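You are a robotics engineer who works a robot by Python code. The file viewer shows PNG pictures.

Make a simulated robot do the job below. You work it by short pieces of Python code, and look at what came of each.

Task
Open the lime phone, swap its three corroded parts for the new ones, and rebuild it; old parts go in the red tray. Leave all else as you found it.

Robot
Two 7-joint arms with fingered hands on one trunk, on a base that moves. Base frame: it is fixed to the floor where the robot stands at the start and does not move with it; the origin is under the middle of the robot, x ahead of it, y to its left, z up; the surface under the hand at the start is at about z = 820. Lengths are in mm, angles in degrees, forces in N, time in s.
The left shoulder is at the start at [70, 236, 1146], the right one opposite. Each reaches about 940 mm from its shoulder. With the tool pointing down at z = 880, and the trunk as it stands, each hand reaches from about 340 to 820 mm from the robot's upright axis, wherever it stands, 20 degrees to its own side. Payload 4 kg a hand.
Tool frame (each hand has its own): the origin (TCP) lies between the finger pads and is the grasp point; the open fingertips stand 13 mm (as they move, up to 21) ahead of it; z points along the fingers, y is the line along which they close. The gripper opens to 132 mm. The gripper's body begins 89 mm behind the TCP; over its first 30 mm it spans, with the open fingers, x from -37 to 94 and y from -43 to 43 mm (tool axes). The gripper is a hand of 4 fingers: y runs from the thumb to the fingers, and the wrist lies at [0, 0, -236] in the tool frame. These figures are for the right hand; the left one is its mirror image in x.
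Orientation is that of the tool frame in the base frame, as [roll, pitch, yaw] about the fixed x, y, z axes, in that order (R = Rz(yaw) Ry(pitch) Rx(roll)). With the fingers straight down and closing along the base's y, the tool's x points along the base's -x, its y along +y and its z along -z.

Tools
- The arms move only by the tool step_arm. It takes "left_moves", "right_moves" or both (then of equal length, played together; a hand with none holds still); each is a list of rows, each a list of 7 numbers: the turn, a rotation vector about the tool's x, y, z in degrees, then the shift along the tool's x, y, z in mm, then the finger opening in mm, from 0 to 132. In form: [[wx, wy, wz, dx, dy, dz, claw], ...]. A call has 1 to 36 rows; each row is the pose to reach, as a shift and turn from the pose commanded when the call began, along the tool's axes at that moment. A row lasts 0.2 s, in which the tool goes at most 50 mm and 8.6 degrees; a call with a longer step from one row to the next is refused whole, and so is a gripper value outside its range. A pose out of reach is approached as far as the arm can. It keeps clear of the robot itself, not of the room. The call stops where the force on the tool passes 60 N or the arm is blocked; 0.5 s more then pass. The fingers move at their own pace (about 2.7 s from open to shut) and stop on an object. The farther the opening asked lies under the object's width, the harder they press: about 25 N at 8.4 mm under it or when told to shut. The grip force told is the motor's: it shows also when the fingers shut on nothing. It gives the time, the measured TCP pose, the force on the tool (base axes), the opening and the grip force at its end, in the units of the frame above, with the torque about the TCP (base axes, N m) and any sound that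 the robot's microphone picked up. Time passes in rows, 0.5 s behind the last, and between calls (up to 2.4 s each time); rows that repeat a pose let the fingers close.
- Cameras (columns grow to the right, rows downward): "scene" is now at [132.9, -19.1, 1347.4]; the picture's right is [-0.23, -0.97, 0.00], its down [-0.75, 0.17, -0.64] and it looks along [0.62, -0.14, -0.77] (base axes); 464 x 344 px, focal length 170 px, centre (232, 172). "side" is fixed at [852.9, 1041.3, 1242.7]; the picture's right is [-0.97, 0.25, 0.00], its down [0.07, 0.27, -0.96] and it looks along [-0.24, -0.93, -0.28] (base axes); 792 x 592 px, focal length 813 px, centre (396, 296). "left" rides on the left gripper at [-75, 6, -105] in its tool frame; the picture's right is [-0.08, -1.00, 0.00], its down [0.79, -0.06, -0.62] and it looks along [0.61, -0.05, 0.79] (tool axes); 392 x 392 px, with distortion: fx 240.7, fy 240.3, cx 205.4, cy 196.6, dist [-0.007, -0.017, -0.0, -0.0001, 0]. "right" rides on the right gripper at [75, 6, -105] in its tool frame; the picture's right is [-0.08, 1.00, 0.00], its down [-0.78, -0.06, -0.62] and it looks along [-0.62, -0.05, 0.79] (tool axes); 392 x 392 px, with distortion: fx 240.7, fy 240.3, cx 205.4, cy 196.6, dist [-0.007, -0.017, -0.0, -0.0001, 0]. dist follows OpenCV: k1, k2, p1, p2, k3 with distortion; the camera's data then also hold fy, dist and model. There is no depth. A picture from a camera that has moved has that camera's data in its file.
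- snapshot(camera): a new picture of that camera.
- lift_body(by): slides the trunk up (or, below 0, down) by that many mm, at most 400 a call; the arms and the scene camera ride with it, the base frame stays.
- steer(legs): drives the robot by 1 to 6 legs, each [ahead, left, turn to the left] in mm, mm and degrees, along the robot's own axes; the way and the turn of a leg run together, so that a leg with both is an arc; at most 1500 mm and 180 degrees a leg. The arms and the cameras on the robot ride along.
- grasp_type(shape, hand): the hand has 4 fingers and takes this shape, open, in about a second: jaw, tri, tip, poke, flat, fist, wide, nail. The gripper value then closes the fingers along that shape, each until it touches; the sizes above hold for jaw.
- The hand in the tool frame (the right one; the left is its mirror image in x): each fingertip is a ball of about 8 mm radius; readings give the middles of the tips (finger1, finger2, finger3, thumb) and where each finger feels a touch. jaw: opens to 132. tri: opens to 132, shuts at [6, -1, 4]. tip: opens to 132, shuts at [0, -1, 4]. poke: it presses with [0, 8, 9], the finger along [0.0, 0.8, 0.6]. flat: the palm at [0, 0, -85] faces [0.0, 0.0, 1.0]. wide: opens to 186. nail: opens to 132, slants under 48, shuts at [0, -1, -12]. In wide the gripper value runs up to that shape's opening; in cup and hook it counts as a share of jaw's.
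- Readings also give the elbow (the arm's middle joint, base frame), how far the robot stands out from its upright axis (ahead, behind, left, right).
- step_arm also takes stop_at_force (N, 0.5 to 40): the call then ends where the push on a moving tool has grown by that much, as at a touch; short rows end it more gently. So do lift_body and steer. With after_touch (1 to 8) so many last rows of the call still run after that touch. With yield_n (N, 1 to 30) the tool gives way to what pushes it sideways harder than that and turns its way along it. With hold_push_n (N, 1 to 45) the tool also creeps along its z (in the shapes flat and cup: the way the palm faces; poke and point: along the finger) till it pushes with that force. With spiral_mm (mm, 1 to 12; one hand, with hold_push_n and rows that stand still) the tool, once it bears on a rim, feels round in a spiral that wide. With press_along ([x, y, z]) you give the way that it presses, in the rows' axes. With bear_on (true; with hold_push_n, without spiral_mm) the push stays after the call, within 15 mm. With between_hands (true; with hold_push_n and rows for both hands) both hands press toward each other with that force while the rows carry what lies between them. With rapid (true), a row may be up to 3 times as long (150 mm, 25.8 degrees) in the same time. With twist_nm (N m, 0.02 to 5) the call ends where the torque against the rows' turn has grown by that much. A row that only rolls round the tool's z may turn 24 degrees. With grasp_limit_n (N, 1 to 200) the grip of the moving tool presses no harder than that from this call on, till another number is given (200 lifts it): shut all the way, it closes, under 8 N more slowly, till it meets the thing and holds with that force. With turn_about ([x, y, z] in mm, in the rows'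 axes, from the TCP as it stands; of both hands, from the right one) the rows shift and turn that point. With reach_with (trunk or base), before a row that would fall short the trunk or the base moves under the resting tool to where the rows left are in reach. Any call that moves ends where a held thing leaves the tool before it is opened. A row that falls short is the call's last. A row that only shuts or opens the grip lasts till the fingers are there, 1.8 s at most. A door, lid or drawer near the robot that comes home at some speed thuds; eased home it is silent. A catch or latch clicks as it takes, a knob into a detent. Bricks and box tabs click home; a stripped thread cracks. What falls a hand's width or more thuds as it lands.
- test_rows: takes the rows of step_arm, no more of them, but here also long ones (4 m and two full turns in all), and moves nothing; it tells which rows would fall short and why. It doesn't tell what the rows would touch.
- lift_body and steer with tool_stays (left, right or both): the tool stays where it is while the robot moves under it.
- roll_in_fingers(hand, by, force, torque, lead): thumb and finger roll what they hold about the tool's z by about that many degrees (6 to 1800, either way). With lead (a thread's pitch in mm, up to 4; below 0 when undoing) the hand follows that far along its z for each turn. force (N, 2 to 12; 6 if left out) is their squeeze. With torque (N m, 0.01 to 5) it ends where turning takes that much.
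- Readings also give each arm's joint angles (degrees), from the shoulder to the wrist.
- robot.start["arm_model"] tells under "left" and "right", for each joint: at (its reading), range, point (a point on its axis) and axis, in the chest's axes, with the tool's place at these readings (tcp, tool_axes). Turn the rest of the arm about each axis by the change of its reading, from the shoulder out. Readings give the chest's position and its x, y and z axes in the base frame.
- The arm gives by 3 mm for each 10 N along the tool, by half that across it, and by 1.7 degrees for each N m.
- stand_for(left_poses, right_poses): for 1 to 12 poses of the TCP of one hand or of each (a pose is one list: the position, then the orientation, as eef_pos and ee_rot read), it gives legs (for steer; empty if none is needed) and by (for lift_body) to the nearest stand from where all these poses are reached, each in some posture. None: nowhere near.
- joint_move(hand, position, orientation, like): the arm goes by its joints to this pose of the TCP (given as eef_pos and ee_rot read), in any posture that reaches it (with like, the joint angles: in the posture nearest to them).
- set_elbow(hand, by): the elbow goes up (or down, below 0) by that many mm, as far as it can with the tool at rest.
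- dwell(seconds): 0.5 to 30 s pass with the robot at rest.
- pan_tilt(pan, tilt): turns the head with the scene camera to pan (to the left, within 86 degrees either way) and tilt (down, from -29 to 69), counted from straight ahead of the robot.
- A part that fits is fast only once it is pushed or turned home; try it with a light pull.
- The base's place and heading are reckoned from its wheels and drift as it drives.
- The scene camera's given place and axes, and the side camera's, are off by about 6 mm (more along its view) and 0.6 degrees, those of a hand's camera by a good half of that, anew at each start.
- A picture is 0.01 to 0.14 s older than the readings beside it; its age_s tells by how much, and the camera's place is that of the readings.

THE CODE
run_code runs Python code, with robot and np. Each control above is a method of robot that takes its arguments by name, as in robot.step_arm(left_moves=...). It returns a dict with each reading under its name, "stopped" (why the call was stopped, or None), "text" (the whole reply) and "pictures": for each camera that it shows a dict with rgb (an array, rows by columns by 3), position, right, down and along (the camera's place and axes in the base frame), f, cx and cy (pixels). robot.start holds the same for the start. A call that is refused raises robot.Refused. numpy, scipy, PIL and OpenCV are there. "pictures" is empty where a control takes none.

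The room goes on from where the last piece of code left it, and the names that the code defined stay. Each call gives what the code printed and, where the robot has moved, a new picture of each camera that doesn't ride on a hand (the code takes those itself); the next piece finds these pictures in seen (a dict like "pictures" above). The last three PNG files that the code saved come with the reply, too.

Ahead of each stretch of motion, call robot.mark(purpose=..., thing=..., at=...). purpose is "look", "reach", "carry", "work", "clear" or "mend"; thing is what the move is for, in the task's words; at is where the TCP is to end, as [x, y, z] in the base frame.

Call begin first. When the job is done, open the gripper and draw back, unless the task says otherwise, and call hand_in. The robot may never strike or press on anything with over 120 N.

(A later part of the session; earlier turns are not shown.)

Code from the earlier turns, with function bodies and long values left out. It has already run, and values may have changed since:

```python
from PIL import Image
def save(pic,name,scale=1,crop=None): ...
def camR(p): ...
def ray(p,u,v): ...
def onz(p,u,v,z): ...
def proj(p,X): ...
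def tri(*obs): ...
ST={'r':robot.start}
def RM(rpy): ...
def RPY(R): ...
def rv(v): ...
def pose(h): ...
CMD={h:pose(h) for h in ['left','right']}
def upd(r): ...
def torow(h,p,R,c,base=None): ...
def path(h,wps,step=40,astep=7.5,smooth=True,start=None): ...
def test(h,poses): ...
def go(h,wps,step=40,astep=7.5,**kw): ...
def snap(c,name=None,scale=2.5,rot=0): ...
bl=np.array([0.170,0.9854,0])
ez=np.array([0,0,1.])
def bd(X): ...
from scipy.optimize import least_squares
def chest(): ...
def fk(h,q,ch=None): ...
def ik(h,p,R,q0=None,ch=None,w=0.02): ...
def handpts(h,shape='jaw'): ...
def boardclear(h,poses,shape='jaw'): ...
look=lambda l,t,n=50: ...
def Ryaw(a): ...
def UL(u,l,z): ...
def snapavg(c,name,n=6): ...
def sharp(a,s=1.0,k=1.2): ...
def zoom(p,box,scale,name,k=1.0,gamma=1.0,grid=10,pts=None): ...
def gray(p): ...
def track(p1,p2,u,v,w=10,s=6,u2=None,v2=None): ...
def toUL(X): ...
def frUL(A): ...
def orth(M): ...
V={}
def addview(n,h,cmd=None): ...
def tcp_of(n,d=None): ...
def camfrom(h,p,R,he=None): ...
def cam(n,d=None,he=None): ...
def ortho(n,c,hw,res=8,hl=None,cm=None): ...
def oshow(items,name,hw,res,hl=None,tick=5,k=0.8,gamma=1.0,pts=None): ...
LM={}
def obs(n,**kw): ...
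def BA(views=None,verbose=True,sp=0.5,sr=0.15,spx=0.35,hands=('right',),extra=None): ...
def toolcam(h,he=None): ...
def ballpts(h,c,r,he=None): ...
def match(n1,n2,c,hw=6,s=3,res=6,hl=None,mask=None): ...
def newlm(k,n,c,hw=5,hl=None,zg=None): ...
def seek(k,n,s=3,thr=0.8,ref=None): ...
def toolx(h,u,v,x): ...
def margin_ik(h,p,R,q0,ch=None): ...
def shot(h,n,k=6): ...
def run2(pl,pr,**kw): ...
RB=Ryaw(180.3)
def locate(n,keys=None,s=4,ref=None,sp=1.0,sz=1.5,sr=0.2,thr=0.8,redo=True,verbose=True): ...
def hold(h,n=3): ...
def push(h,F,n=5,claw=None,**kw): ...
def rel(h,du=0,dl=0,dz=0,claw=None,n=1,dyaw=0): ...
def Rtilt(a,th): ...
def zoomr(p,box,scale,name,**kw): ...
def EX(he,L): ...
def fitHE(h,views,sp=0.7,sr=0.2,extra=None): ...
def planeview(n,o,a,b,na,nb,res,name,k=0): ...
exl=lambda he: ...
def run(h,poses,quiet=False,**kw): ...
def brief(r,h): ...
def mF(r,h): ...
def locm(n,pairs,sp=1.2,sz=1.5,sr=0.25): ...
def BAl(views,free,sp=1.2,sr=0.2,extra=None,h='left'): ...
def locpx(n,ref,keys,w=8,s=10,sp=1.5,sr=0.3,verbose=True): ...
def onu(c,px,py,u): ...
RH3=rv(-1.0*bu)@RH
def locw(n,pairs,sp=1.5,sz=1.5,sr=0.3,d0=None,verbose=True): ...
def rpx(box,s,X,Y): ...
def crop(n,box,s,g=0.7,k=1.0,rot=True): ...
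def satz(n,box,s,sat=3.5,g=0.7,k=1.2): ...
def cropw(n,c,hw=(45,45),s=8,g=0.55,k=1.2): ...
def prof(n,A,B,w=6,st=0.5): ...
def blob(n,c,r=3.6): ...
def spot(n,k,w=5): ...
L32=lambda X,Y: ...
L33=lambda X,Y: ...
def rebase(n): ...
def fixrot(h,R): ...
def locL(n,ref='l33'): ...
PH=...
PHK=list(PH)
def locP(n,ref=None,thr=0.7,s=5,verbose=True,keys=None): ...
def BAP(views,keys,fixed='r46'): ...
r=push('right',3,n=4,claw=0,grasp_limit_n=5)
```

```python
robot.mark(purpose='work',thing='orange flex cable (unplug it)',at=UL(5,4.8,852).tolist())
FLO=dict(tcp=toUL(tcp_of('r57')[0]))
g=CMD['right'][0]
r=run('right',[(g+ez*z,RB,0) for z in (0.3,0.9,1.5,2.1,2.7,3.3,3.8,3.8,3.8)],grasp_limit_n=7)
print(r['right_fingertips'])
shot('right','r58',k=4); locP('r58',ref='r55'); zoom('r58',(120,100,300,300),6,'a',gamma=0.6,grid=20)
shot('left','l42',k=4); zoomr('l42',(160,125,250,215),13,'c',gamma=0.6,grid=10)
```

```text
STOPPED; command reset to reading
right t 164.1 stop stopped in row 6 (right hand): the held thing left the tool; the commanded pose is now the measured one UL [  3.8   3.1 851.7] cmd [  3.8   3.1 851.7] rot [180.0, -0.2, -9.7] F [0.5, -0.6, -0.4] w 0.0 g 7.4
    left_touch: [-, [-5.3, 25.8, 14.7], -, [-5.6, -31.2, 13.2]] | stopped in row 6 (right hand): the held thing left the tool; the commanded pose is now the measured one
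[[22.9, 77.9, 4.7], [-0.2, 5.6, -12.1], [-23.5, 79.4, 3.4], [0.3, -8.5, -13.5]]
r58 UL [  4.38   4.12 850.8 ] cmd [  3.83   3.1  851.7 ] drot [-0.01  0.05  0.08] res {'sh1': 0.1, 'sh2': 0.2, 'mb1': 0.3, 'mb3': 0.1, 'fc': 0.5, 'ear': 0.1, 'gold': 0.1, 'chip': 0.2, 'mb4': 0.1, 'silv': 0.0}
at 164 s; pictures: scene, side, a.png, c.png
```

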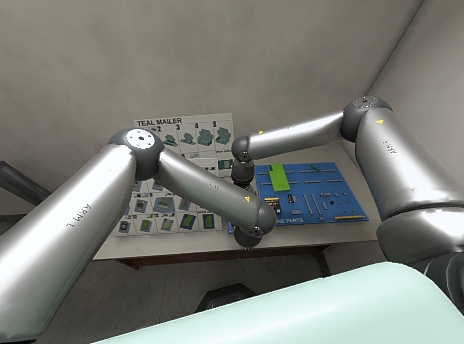

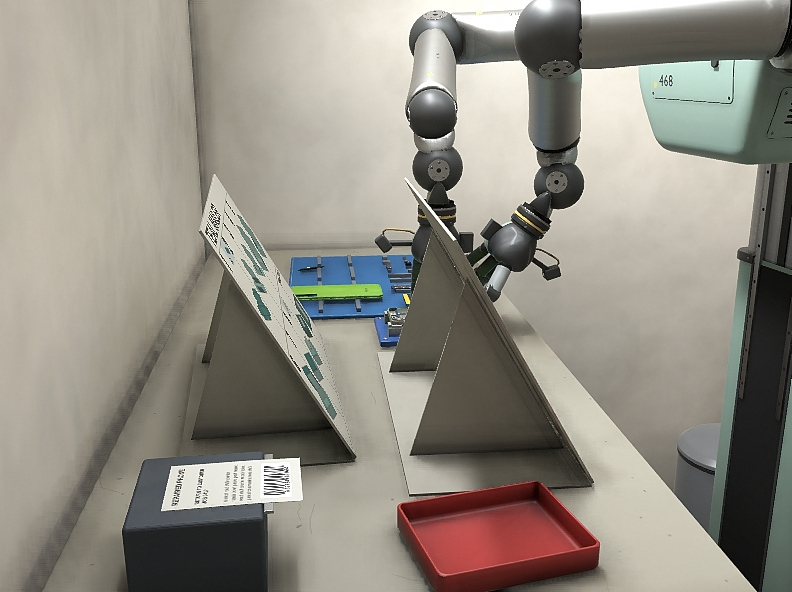

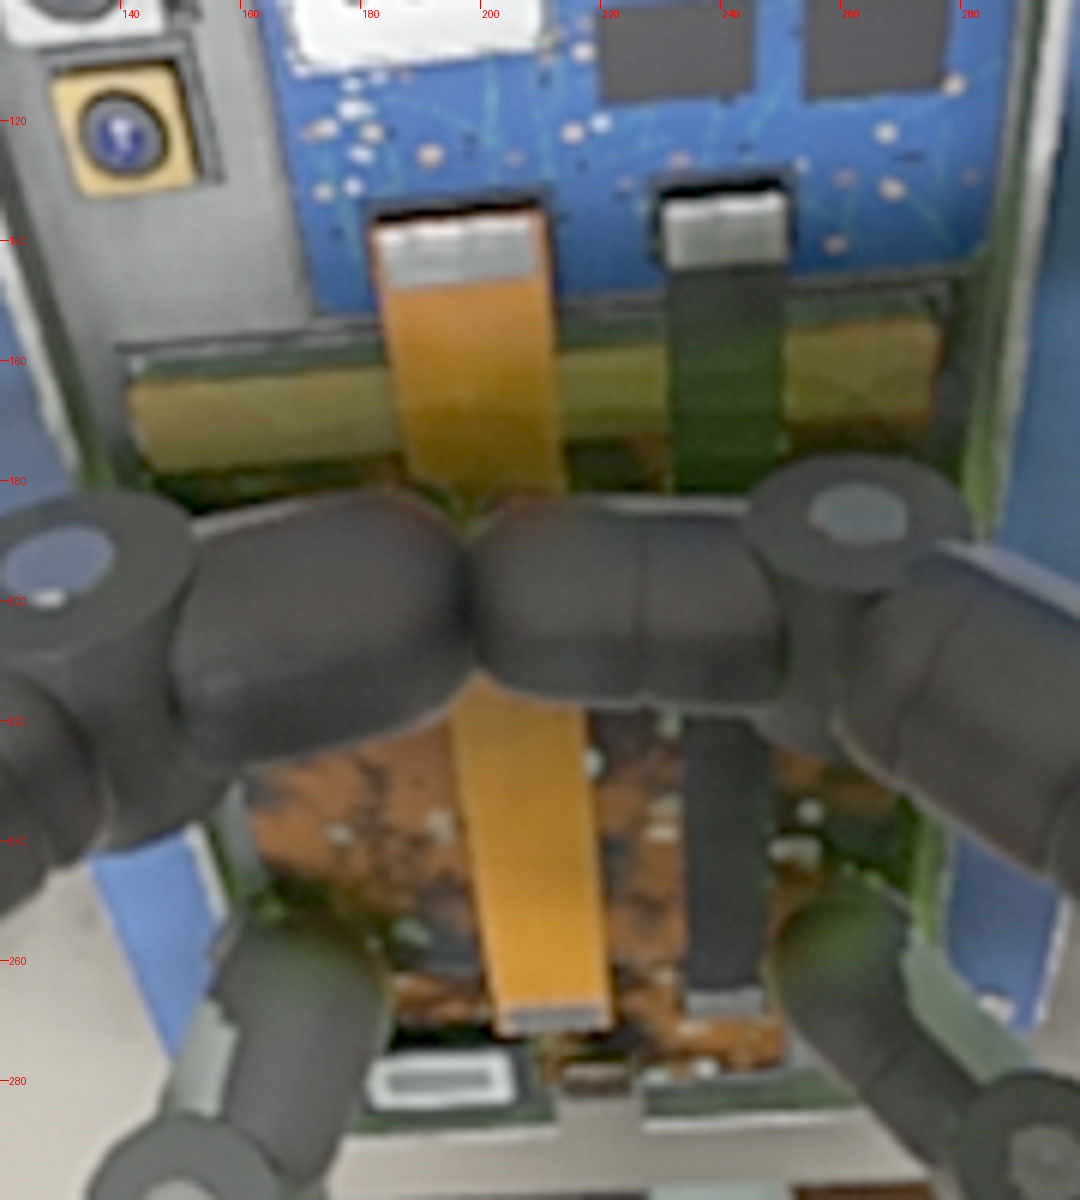

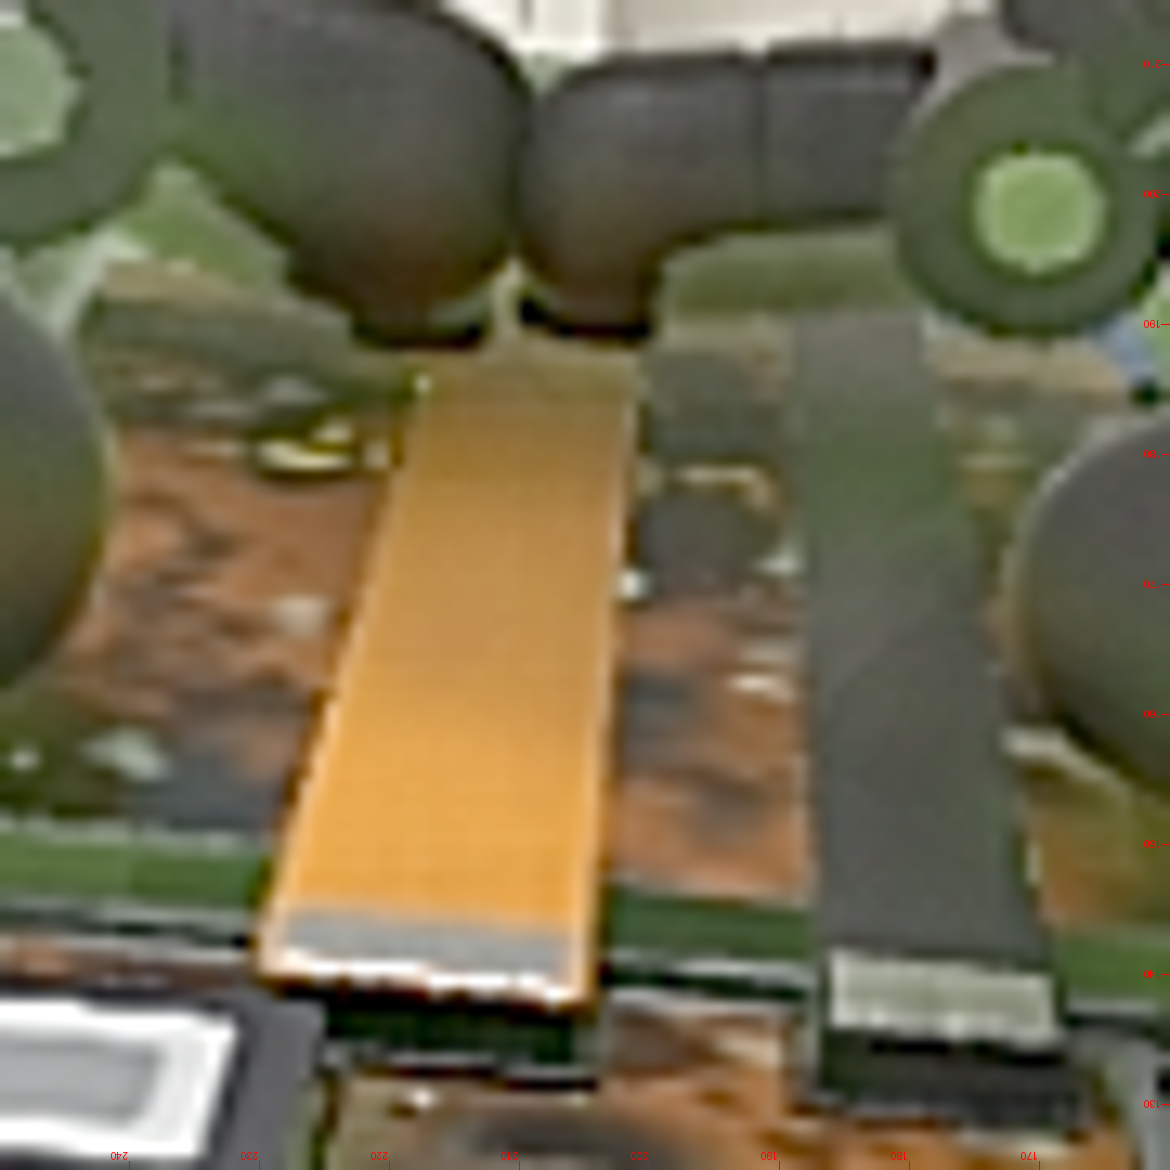

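```python
print(ST['r']['left_contact_force'])
rebase('r58'); CMD['right']=(CMD['right'][0],RB); locL('l42'); rebase('l42')
robot.mark(purpose='mend',thing='orange flex cable (grip it at its plug)',at=UL(25.6,4.2,848.3).tolist())
pr=[(UL(5,4.2,852),RB,5),(UL(12,4.2,852.5),RB,9),(UL(21,4.2,852.5),RB,9),(UL(25.6,4.2,852),RB,9),(UL(25.6,4.2,850.5),RB,9),(UL(25.6,4.2,850.5),RB,9)]
pL=CMD['left'][0]; pl=[(pL+0.3*bl-ez*z,RH3,36) for z in (0,1.5,3,4.5,5.5,5.5)]
r=run2(pl,pr); print(r['right_fingertips'])
shot('right','r59',k=6); locP('r59',ref='r46')
shot('left','l43',k=8); zoomr('l43',(170,175,240,215),19,'c',gamma=0.6,grid=10)
zoom('r59',(120,120,300,240),7,'a',gamma=0.6,grid=20)
```

```text
[-0.7, 2.4, 2.2]
l42 UL [-48.29  -1.09 867.19] cmd [-48.74  -1.03 862.71] drot [ 0.21 -0.05  0.47] res [0.3 0.3]
left t 165.8 stop None UL [-48.2  -0.6 866.7] cmd [-48.3  -0.8 861.7] rot [177.6, -35.7, -8.1] F [-1.3, 3.7, 16.7] w 37.8 g 0.0
    left_touch: [-, [-5.0, 26.1, 13.7], -, [-4.8, -31.5, 11.4]]
right t 165.8 stop None UL [ 22.9   3.6 851. ] cmd [ 25.6   4.2 850.5] rot [180.0, -0.3, -9.7] F [0.8, -0.1, -0.2] w 8.6 g 0.0
    left_touch: [-, [-5.0, 26.1, 13.7], -, [-4.8, -31.5, 11.4]]
[[23.3, 102.1, -11.4], [0.6, 11.9, -10.1], [-22.8, 100.7, -10.7], [0.7, -13.6, -13.0]]
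r59 UL [ 25.2    4.28 851.42] cmd [ 25.6   4.2 850.5] drot [-0.03  0.03 -0.04] res {'sh1': 0.1, 'sh2': 0.1, 'mb1': 0.3, 'mb3': 0.1, 'fc': 0.2, 'ear': 0.1, 'gold': 0.1, 'chip': 0.3, 'mb4': 0.1, 'silv': 0.1}
at 166 s; pictures: scene, side, c.png, a.png
```

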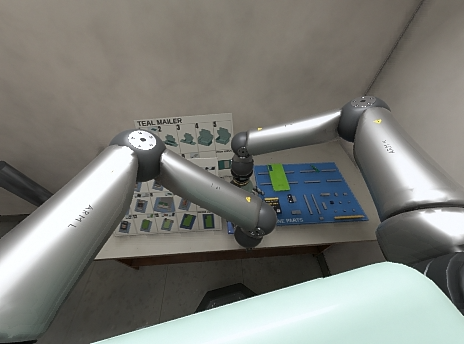

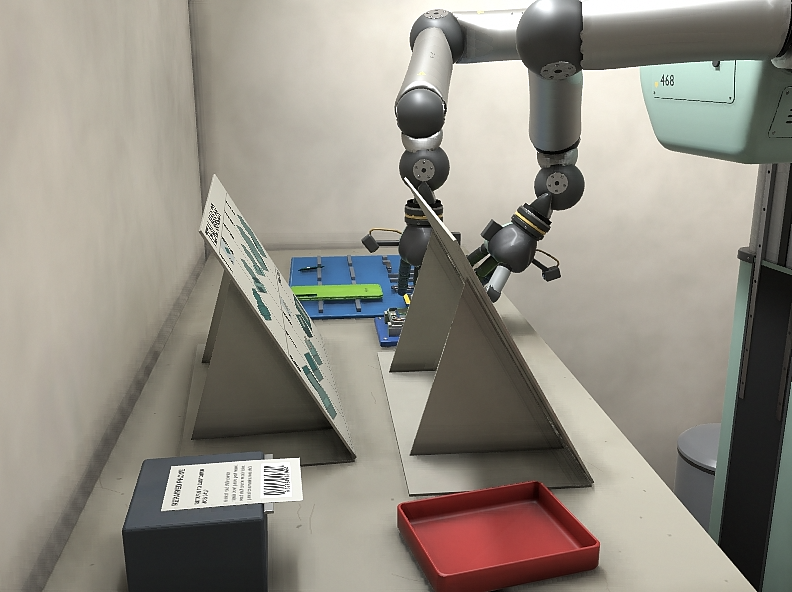

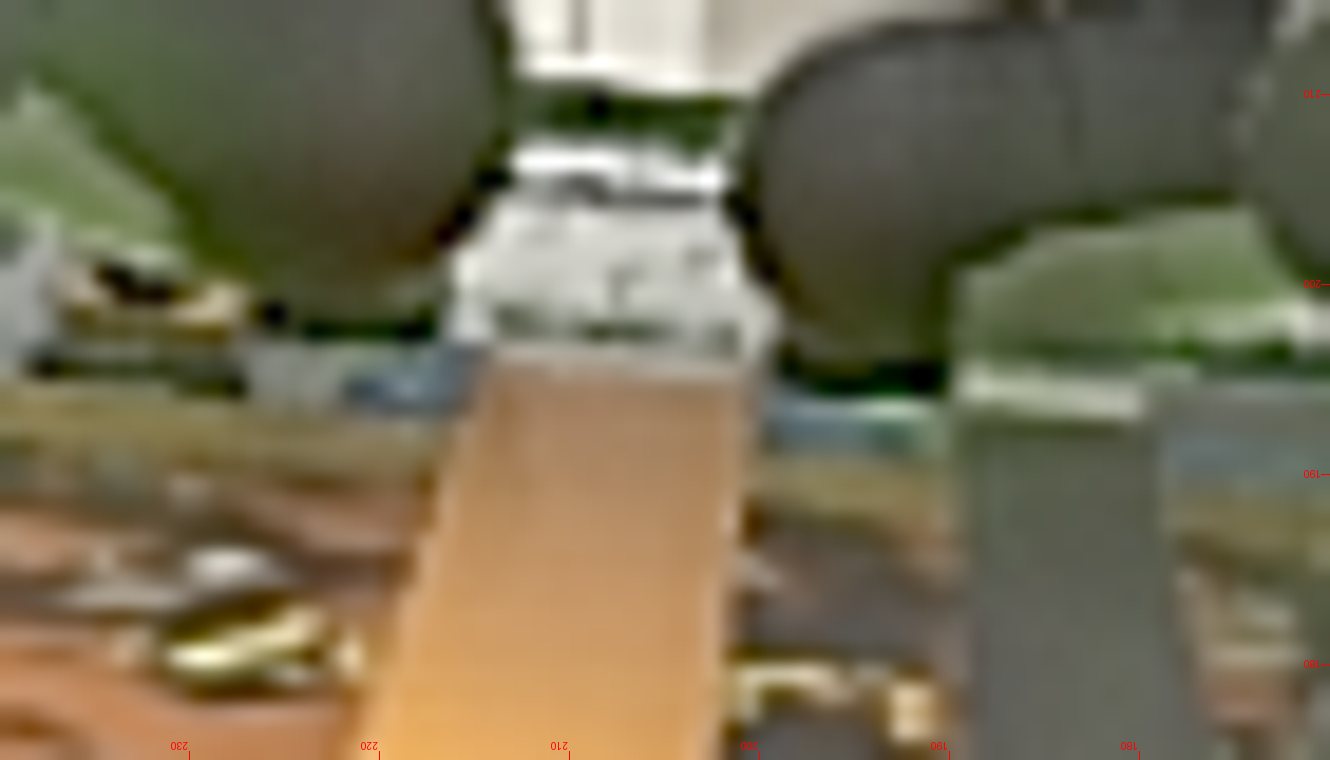

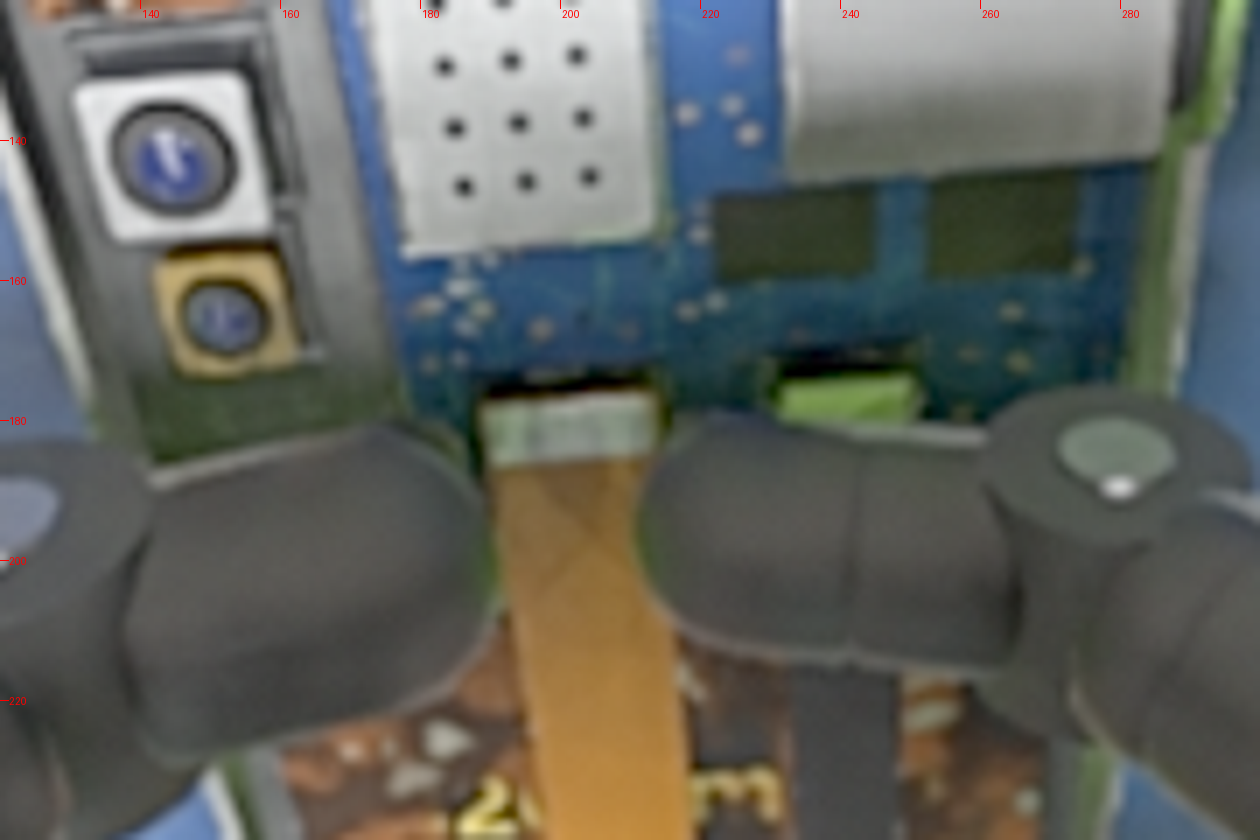

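```python
zoomr('r59',(110,120,330,330),4,'a',gamma=0.8)
zoomr('r46',(60,20,340,392),3,'b',gamma=0.8,grid=20)
zoom('l43',(60,60,340,340),3,'c',gamma=0.8,grid=20)
print(PHK, {k:np.round(LM[k],1) for k in LM})
```

```text
['sh1', 'sh2', 'mb1', 'mb3', 'fc', 'ear', 'gold', 'chip', 'mb4', 'silv'] {'sTR': array([ 90.1, -51.4, 831.8]), 'sBR': array([-95.6, -53.2, 831.8]), 'le1': array([ 64.5,  26.7, 858.9]), 'le2': array([ 51.5,  26.6, 858.9]), 'le3': array([ 38.6,  26.5, 858.9]), 'sTL': array([ 89.3,  53.7, 831.8]), 'sBL': array([-96.3,  52.1, 831.8]), 'logo': array([-58.6,   0. , 856.8]), 'b32': array([  10.7, -122.7,  838.5]), 'bLi': array([  23.8, -121.7,  838.5]), 'bY': array([  35.9, -108.7,  838.5]), 'pMB1': array([  50.8, -216.3,  835. ]), 'pMB2': array([  50.8, -252.4,  835. ]), 'pMB3': array([  20. , -252.4,  835. ]), 'pF1': array([  53.2, -297. ,  835. ]), 'pF2': array([  53.1, -333.2,  835. ]), 'pLC': array([   9.1, -366.2,  835. ]), 'pLC2': array([ -22.3, -365.3,  835. ]), 'pSB1': array([ -21.3, -215.8,  835. ]), 'pBr': array([  46.7, -369. ,  835. ]), 'cam': array([   4., -403.,  835.]), 'PH': array([ -58.9, -114. ,  827. ]), 'qSB1': array([ -22.7, -214.8,  835. ]), 'qSB2': array([ -22.7, -253. ,  835. ]), 'qMB': array([  49. , -251.3,  835. ]), 'qF1': array([  52., -296.,  835.]), 'qAR': array([ -60., -222.,  827.]), 'pA': array([-89.7, -42.5, 845.2]), 'pB': array([-89. , -23. , 847.9]), 'pC': array([-89.6,  22.4, 848.5]), 'pD': array([-90.7,  41.2, 845.3]), 'tP1': array([ 83. ,  20.5, 848.3]), 'tP2': array([ 84. , -21. , 848.3]), 'tP3': array([ 80. , -38. , 848.3]), 'tP4': array([ 80. ,  39. , 848.3]), 'sh1': array([ 56.4,   7.4, 851.7]), 'sh2': array([ 48.4,   3. , 851.8]), 'mb1': array([ 38.8,   9.7, 851.1]), 'mb3': array([ 60.5,  -6.5, 849.9]), 'fc': array([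 71.2,  -9.3, 850.1]), 'ear': array([ 72.1,   6.4, 851. ]), 'gold': array([ 39.1,  25.7, 852.5]), 'chip': array([ 38.9, -18.5, 850.7]), 'mb4': array([ 36. , -28. , 850.1]), 'silv': array([ 51. ,  25.7, 853.7])}
at 166 s; pictures: a.png, b.png, c.png
```

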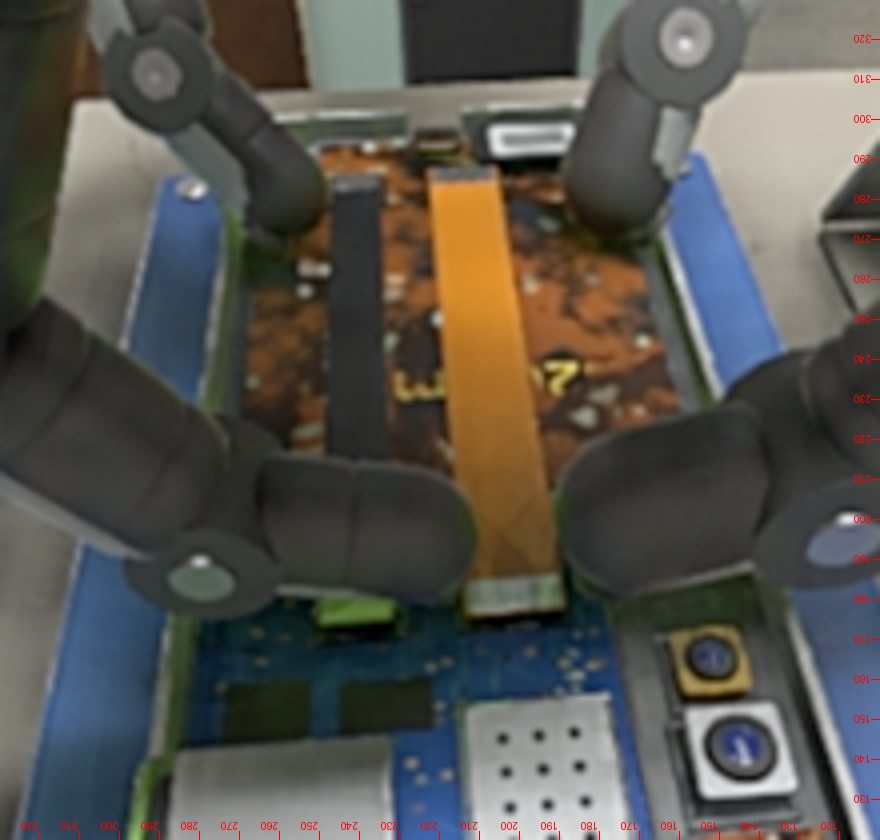

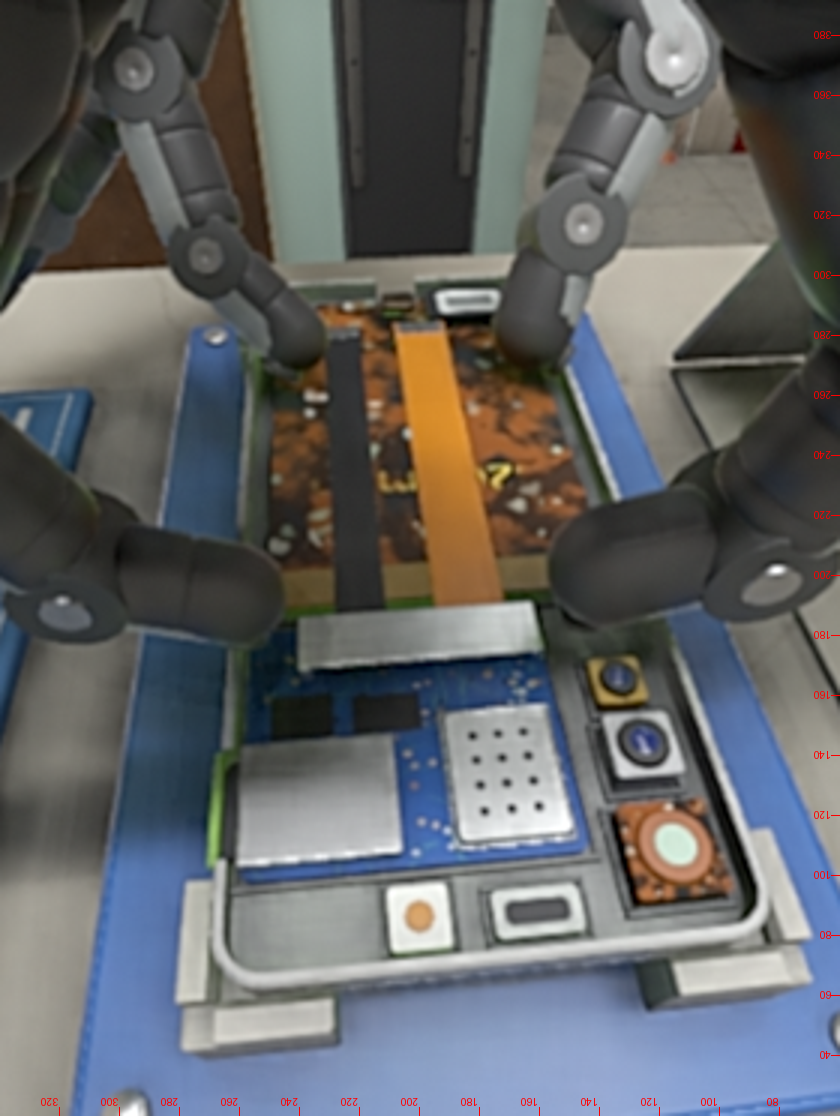

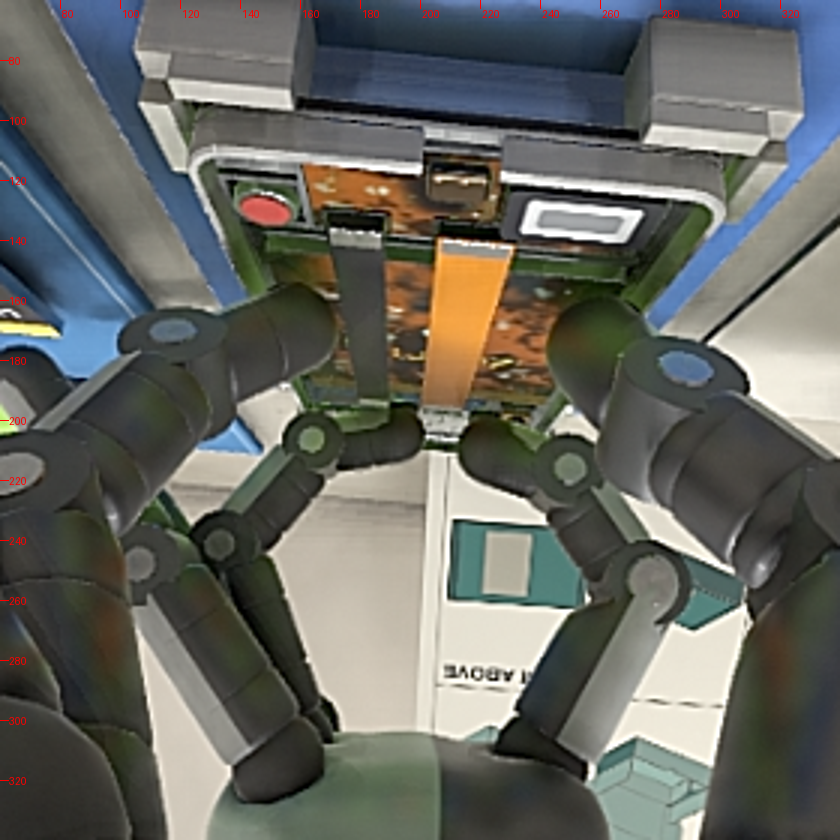

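```python
robot.mark(purpose='reach',thing='orange flex cable',at=UL(25.6,4.2,847.4).tolist())
r=run('right',path('right',[(UL(25.6,4.2,847.4),RB,9)],step=1.2)+[(UL(25.6,4.2,847.4),RB,9)]*2)
print(r['text'])
shot('right','r60'); locP('r60',ref='r55')
shot('left','l44')
zoomr('r60',(150,150,290,250),7,'a',gamma=0.7)
zoom('l44',(150,170,290,240),7,'b',gamma=0.7)
```

```text
right t 167.5 stop None UL [ 24.4   3.9 849.5] cmd [ 25.6   4.2 847.4] rot [180.0, -0.3, -9.7] F [-1.1, -0.2, 3.2] w 9.0 g 0.0
    left_mean force: [-0.85, 3.49, 17.08] | left_touch: [-, [-5.2, 25.0, 13.9], -, [-5.7, -33.0, 11.6]] | right_mean force: [-0.47, -0.18, 2.62] | right_touch: [-, [-0.8, 6.7, -3.1], -, -]
t: 167.5
left_eef_pos: [417.2, -128.4, 866.9]
left_ee_rot: [177.5, -35.7, -8.0]
left_contact_force: [-0.7, 4.0, 16.9]
left_mean force: [-0.85, 3.49, 17.08]
left_moment: [-0.11, 0.01, 0.01]
left_width: 36.6
left_gripper_force: 0.0
left_shape: tip
left_fingertips: [[-23.0, 102.0, -12.2], [-0.3, 26.0, 4.6], [22.9, 99.7, -10.0], [0.0, -28.3, 3.7]]
left_touch: [-, [-5.2, 25.0, 13.9], -, [-5.7, -33.0, 11.6]]
left_joint angles: [89.1, -18.6, -120.1, 103.4, -74.8, -41.2, 117.4]
left_elbow: [391.3, 99.9, 1273.6]
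right_eef_pos: [489.7, -135.8, 849.5]
right_ee_rot: [180.0, -0.3, -9.7]
right_contact_force: [-1.1, -0.2, 3.2]
right_mean force: [-0.47, -0.18, 2.62]
right_moment: [-0.03, 0.0, 0.01]
right_width: 9.0
right_gripper_force: 0.0
right_shape: nail
right_fingertips: [[23.3, 102.1, -11.4], [0.2, 11.4, -12.0], [-22.8, 100.7, -10.7], [0.7, -13.6, -13.0]]
right_touch: [-, [-0.8, 6.7, -3.1], -, -]
right_joint angles: [89.6, 28.1, -113.7, 100.5, -66.5, -4.8, -98.9]
right_elbow: [392.9, -376.6, 1279.3]
right joints allow a turn about the tool's z of: [270.0, -80.0]
trunk travel left (down, up): [-773.0, 167.0]
robot x, y, heading: [-0.9, -0.1, -0.1]
stands out: [589.0, 288.0, 308.0, 451.0]
chest position: [2.2, -0.9, 1293.5]
chest axes: [[1.0, 0.0, -0.0019], [0.0, 1.0, 0.0003], [0.0019, -0.0003, 1.0]]
head pan, tilt: [-13.0, 50.2]
r60 UL [ 25.33   4.51 848.78] cmd [ 25.6   4.2 847.4] drot [-0.08  0.07 -0.04] res {'sh1': 0.1, 'sh2': 0.2, 'mb1': 0.3, 'mb3': 0.0, 'fc': 0.4, 'ear': 0.2, 'gold': 0.1, 'chip': 0.2, 'mb4': 0.1, 'silv': 0.1}
at 167 s; pictures: scene, side, a.png, b.png
```

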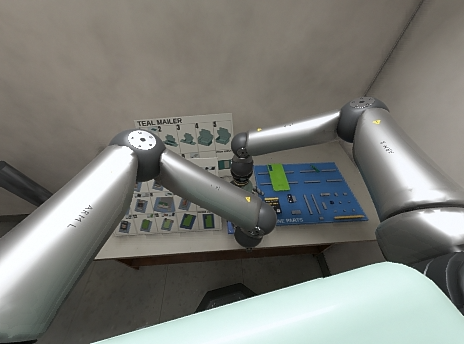

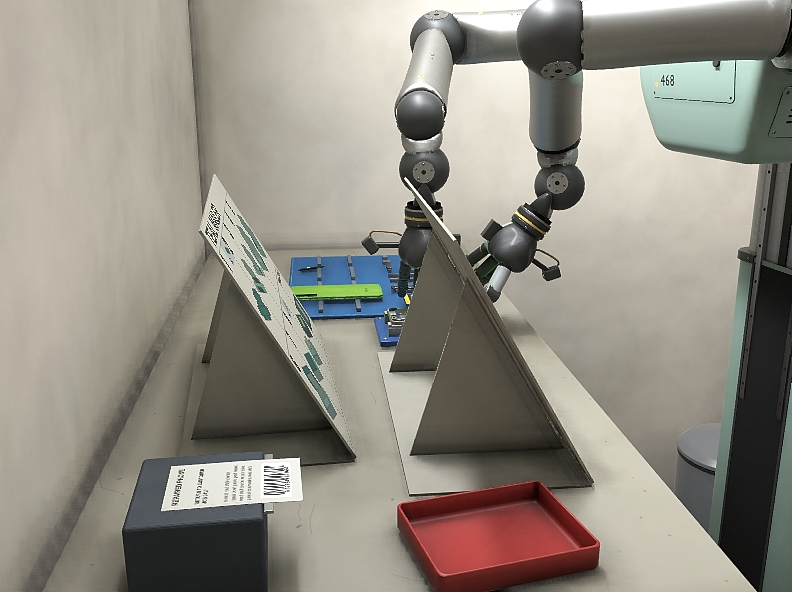

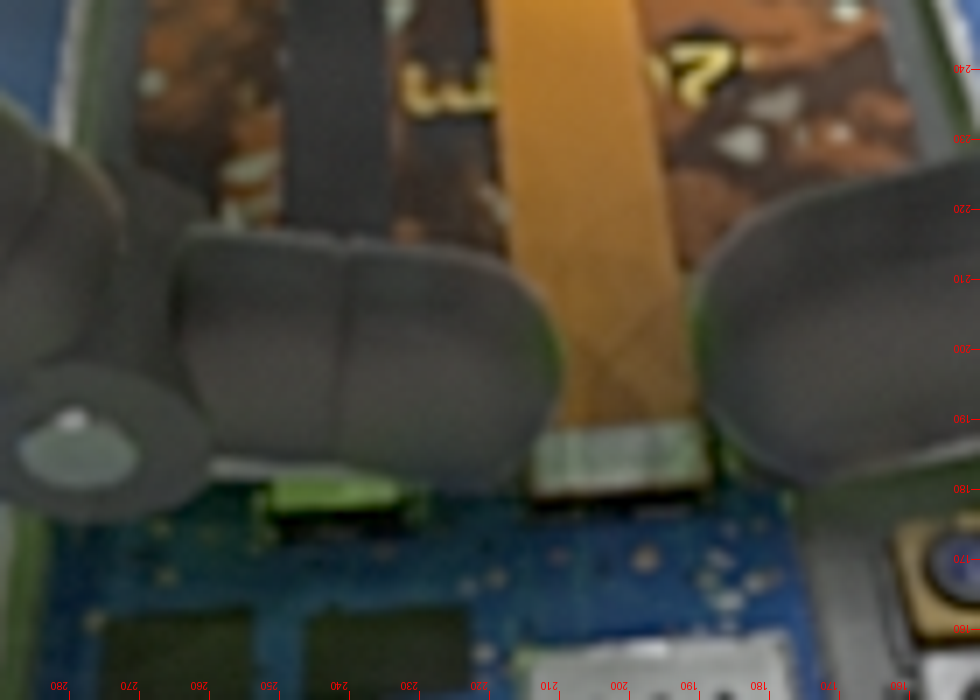

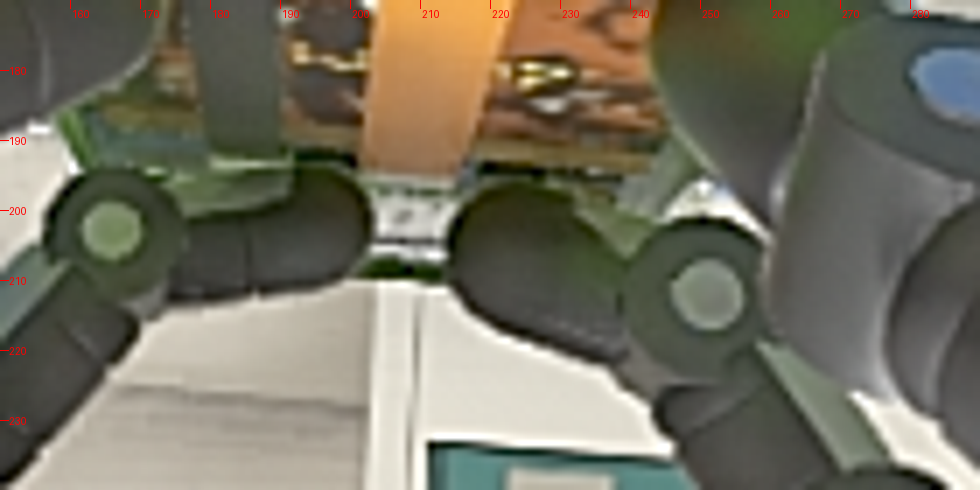

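```python
box=(190,160,280,235)
Image.fromarray(np.concatenate([crop('r59',box,6),crop('r60',box,6)],1)).save('a.png')
for nm,(x,y) in {'fj':(280,193),'fball':(216,200),'tball':(186,200),'tj':(122,196),'seam':(241,205)}.items():
    print(nm,track(V['r59'],V['r60'],x,y,w=6,s=4))
box=(165,180,250,225)
Image.fromarray(np.concatenate([crop('l43',box,10,rot=True),crop('l44',box,10,rot=True)],0)).save('b.png')
oshow([('r59',(26,0,853.5)),('r60',(26,0,853.5))],'c',14,16,hl=16,gamma=0.7)
```

```text
fj (array([279.5 , 193.25]), 0.9716734886169434)
fball (array([215.  , 201.38]), 0.9949186444282532)
tball (array([186.12, 200.5 ]), 0.9860599040985107)
tj (array([122., 196.]), 0.9966549277305603)
seam (array([240.12, 206.75]), 0.8848429322242737)
at 167 s; pictures: a.png, b.png, c.png
```

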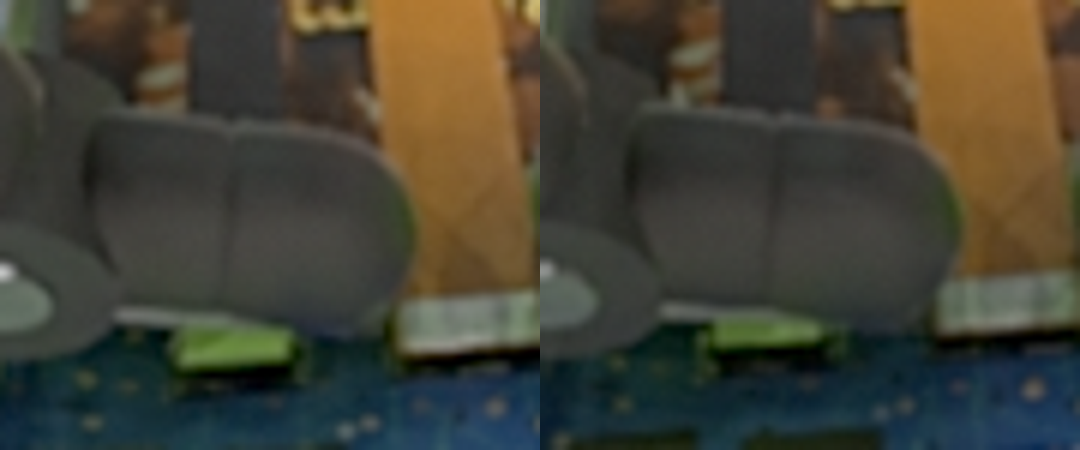

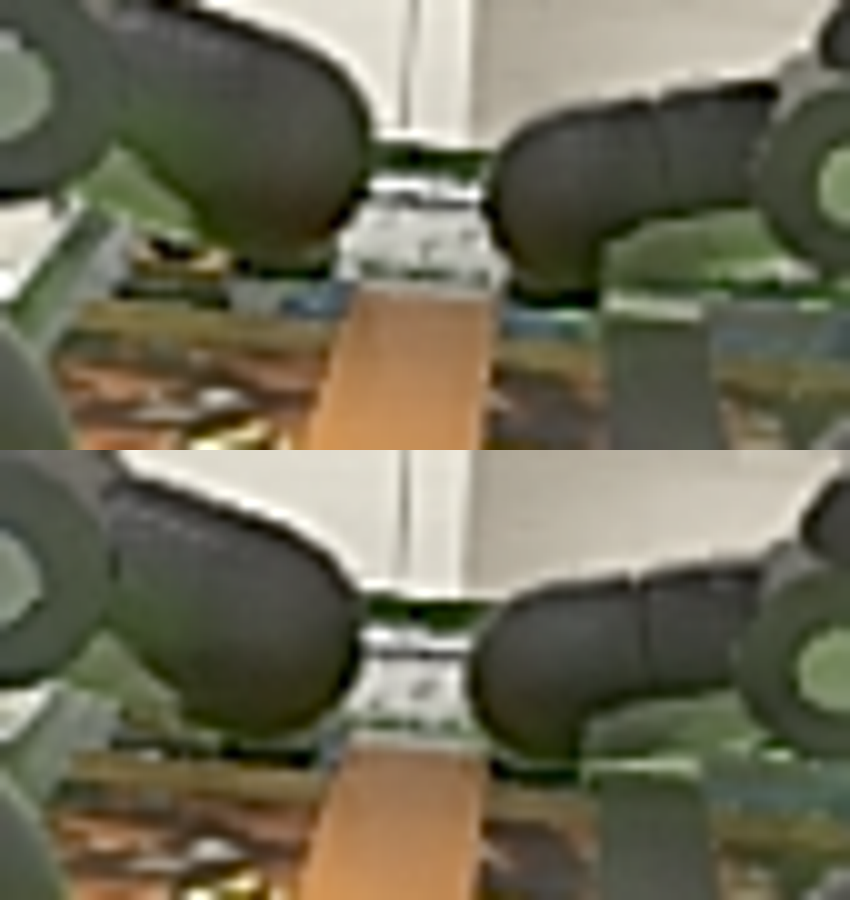

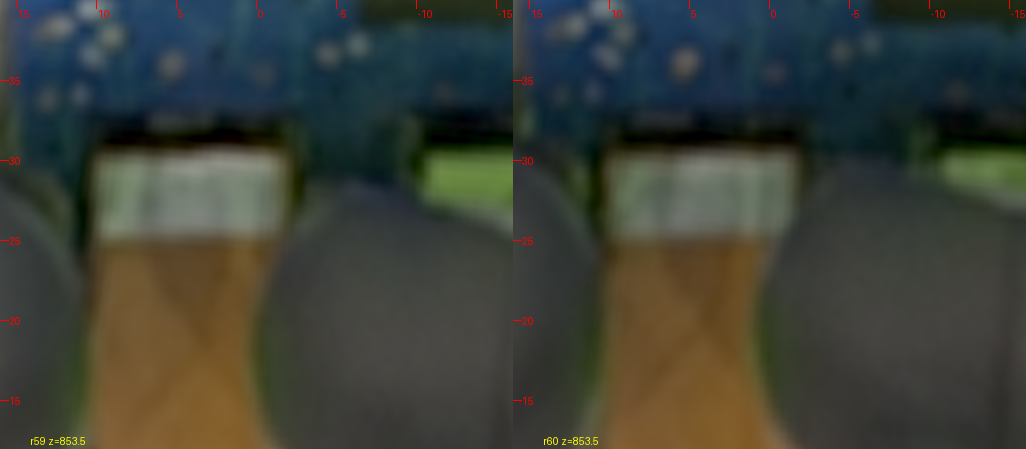

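```python
robot.mark(purpose='reach',thing='orange flex cable',at=UL(25.8,3.3,847.4).tolist())
r=run('right',[(UL(25.8,3.3,847.4),RB,9)]*3)
print(r['right_fingertips'])
shot('right','r61'); locP('r61',ref='r55')
shot('left','l45')
for nm,(x,y) in {'fj':(280,193),'fball':(216,200),'tball':(186,200),'tj':(122,196),'seam':(241,205)}.items():
    print(nm,track(V['r59'],V['r61'],x,y,w=6,s=4))
box=(165,180,250,225)
Image.fromarray(np.concatenate([crop('l44',box,10,rot=True),crop('l45',box,10,rot=True)],0)).save('b.png')
zoomr('r61',(150,150,290,250),7,'a',gamma=0.7)
```

```text
right t 168.4 stop None UL [ 24.3   3.3 850.3] cmd [ 25.8   3.3 847.4] rot [180.0, -0.3, -9.6] F [-0.6, 1.2, 3.0] w 8.7 g 0.1
    left_mean force: [-0.45, 3.33, 16.85] | left_touch: [-, [-5.1, 25.0, 13.6], -, [-4.9, -32.2, 13.1]] | right_mean force: [-0.92, 0.9, 2.85] | right_touch: [-, [-1.2, 6.6, -5.0], -, -]
[[23.3, 102.1, -11.4], [-0.2, 11.9, -11.2], [-22.8, 100.7, -10.7], [0.7, -13.6, -13.0]]
r61 UL [ 25.45   4.45 849.46] cmd [ 25.8   3.3 847.4] drot [-0.09  0.06 -0.05] res {'sh1': 0.1, 'sh2': 0.1, 'mb1': 0.1, 'mb3': 0.1, 'fc': 0.4, 'ear': 0.2, 'gold': 0.1, 'chip': 0.3, 'mb4': 0.1, 'silv': 0.0}
fj (array([279.75, 193.  ]), 0.9949393272399902)
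fball (array([215.5 , 200.38]), 0.9942891597747803)
tball (array([186.12, 200.5 ]), 0.9875853657722473)
tj (array([122., 196.]), 0.999491274356842)
seam (array([240.5 , 205.62]), 0.8854398727416992)
at 168 s; pictures: scene, side, b.png, a.png
```

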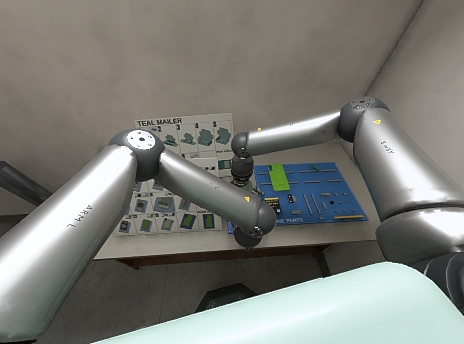

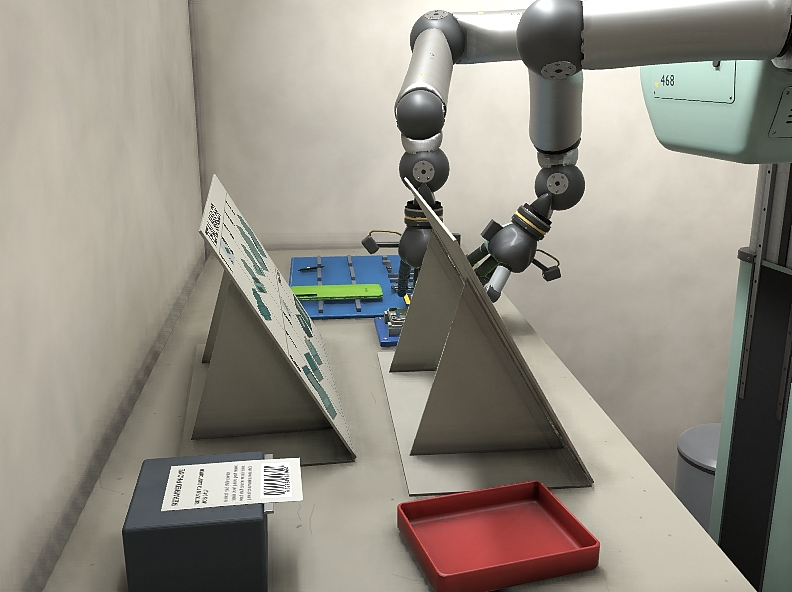

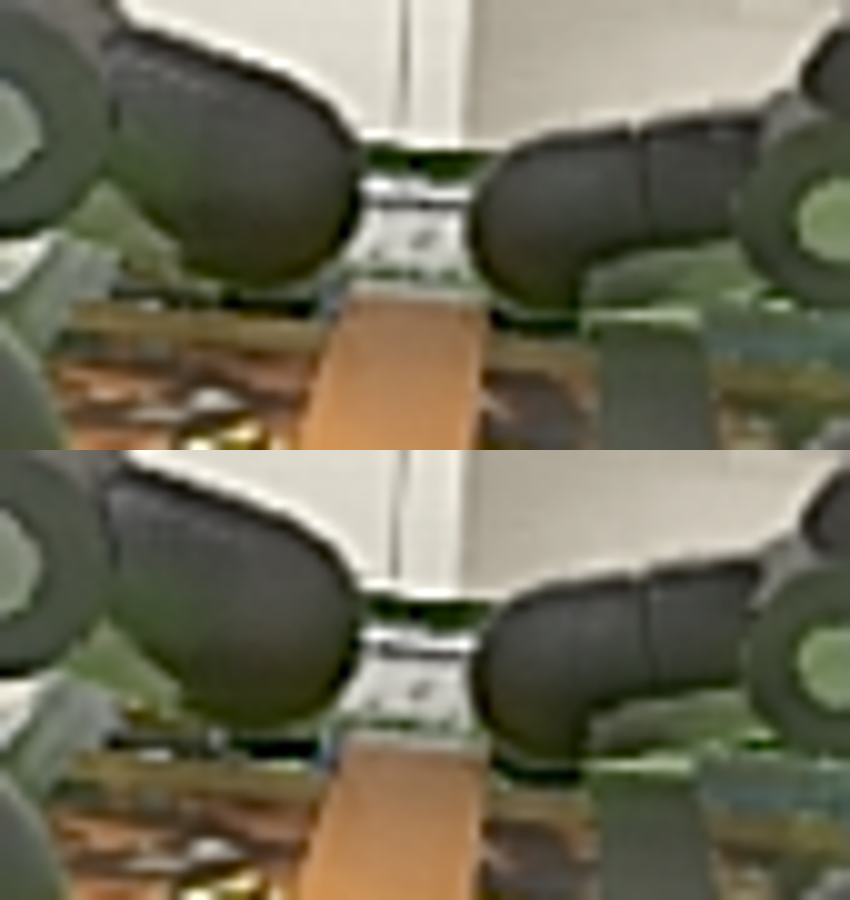

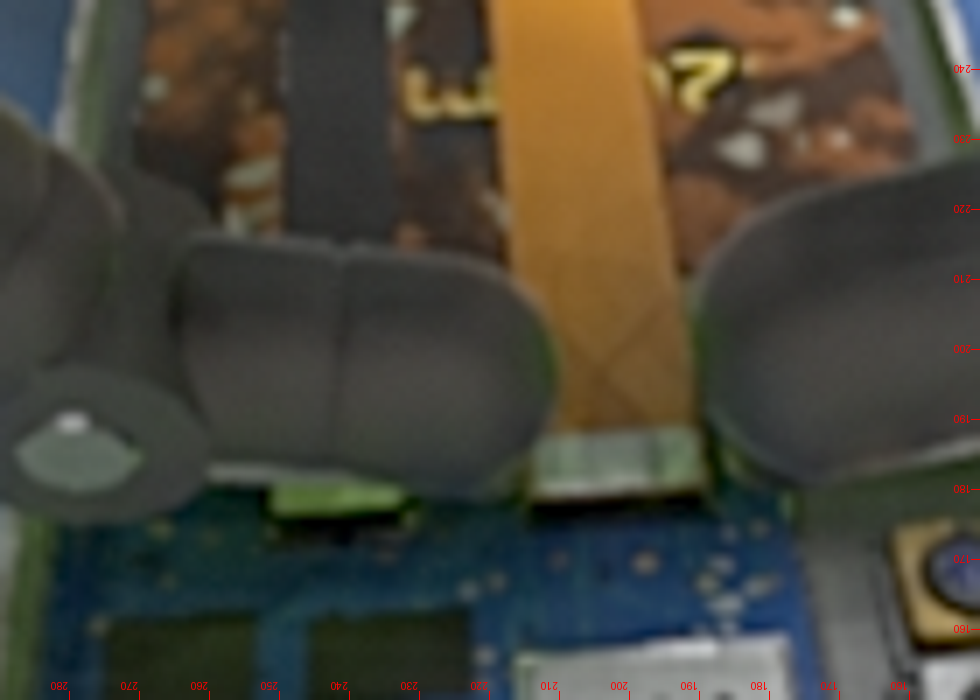

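```python
robot.mark(purpose='reach',thing='orange flex cable',at=UL(25.8,3.0,847.4).tolist())
r=run('right',[(UL(25.8,3.0,849.6),RB,9)]*2+[(UL(25.8,3.0,848.4),RB,9)]+[(UL(25.8,3.0,847.4),RB,9)]*3)
print(r['right_fingertips'])
shot('right','r62'); locP('r62',ref='r55')
shot('left','l46')
for nm,(x,y) in {'fj':(280,193),'fball':(216,200),'tball':(186,200),'tj':(122,196),'seam':(241,205)}.items():
    print(nm,track(V['r59'],V['r62'],x,y,w=6,s=4))
box=(165,180,250,225)
Image.fromarray(np.concatenate([crop('l45',box,10,rot=True),crop('l46',box,10,rot=True)],0)).save('b.png')
zoomr('r62',(150,150,290,250),7,'a',gamma=0.7)
```

```text
right t 169.7 stop None UL [ 23.9   2.8 850.2] cmd [ 25.8   3.  847.4] rot [180.0, -0.1, -9.6] F [1.7, 1.0, 4.0] w 9.5 g 0.1
    left_mean force: [-0.75, 3.73, 16.78] | left_touch: [-, [-4.0, 26.5, 14.1], -, [-5.3, -32.3, 12.3]] | right_mean force: [1.29, 1.27, 3.99] | right_touch: [-, [0.4, 15.2, -3.7], -, -]
[[23.3, 102.1, -11.4], [-0.2, 11.9, -11.2], [-22.8, 100.7, -10.7], [0.7, -13.6, -13.0]]
r62 UL [ 24.97   3.95 849.46] cmd [ 25.8   3.  847.4] drot [-0.09  0.05 -0.05] res {'sh1': 0.1, 'sh2': 0.1, 'mb1': 0.0, 'mb3': 0.0, 'fc': 0.4, 'ear': 0.2, 'gold': 0.1, 'chip': 0.3, 'mb4': 0.1, 'silv': 0.0}
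fj (array([281.12, 193.  ]), 0.9962643980979919)
fball (array([216.75, 199.75]), 0.9880750179290771)
tball (array([185.75, 200.25]), 0.9839286208152771)
tj (array([121.75, 196.  ]), 0.9958566427230835)
seam (array([242.38, 205.88]), 0.9190700650215149)
at 170 s; pictures: scene, side, b.png, a.png
```

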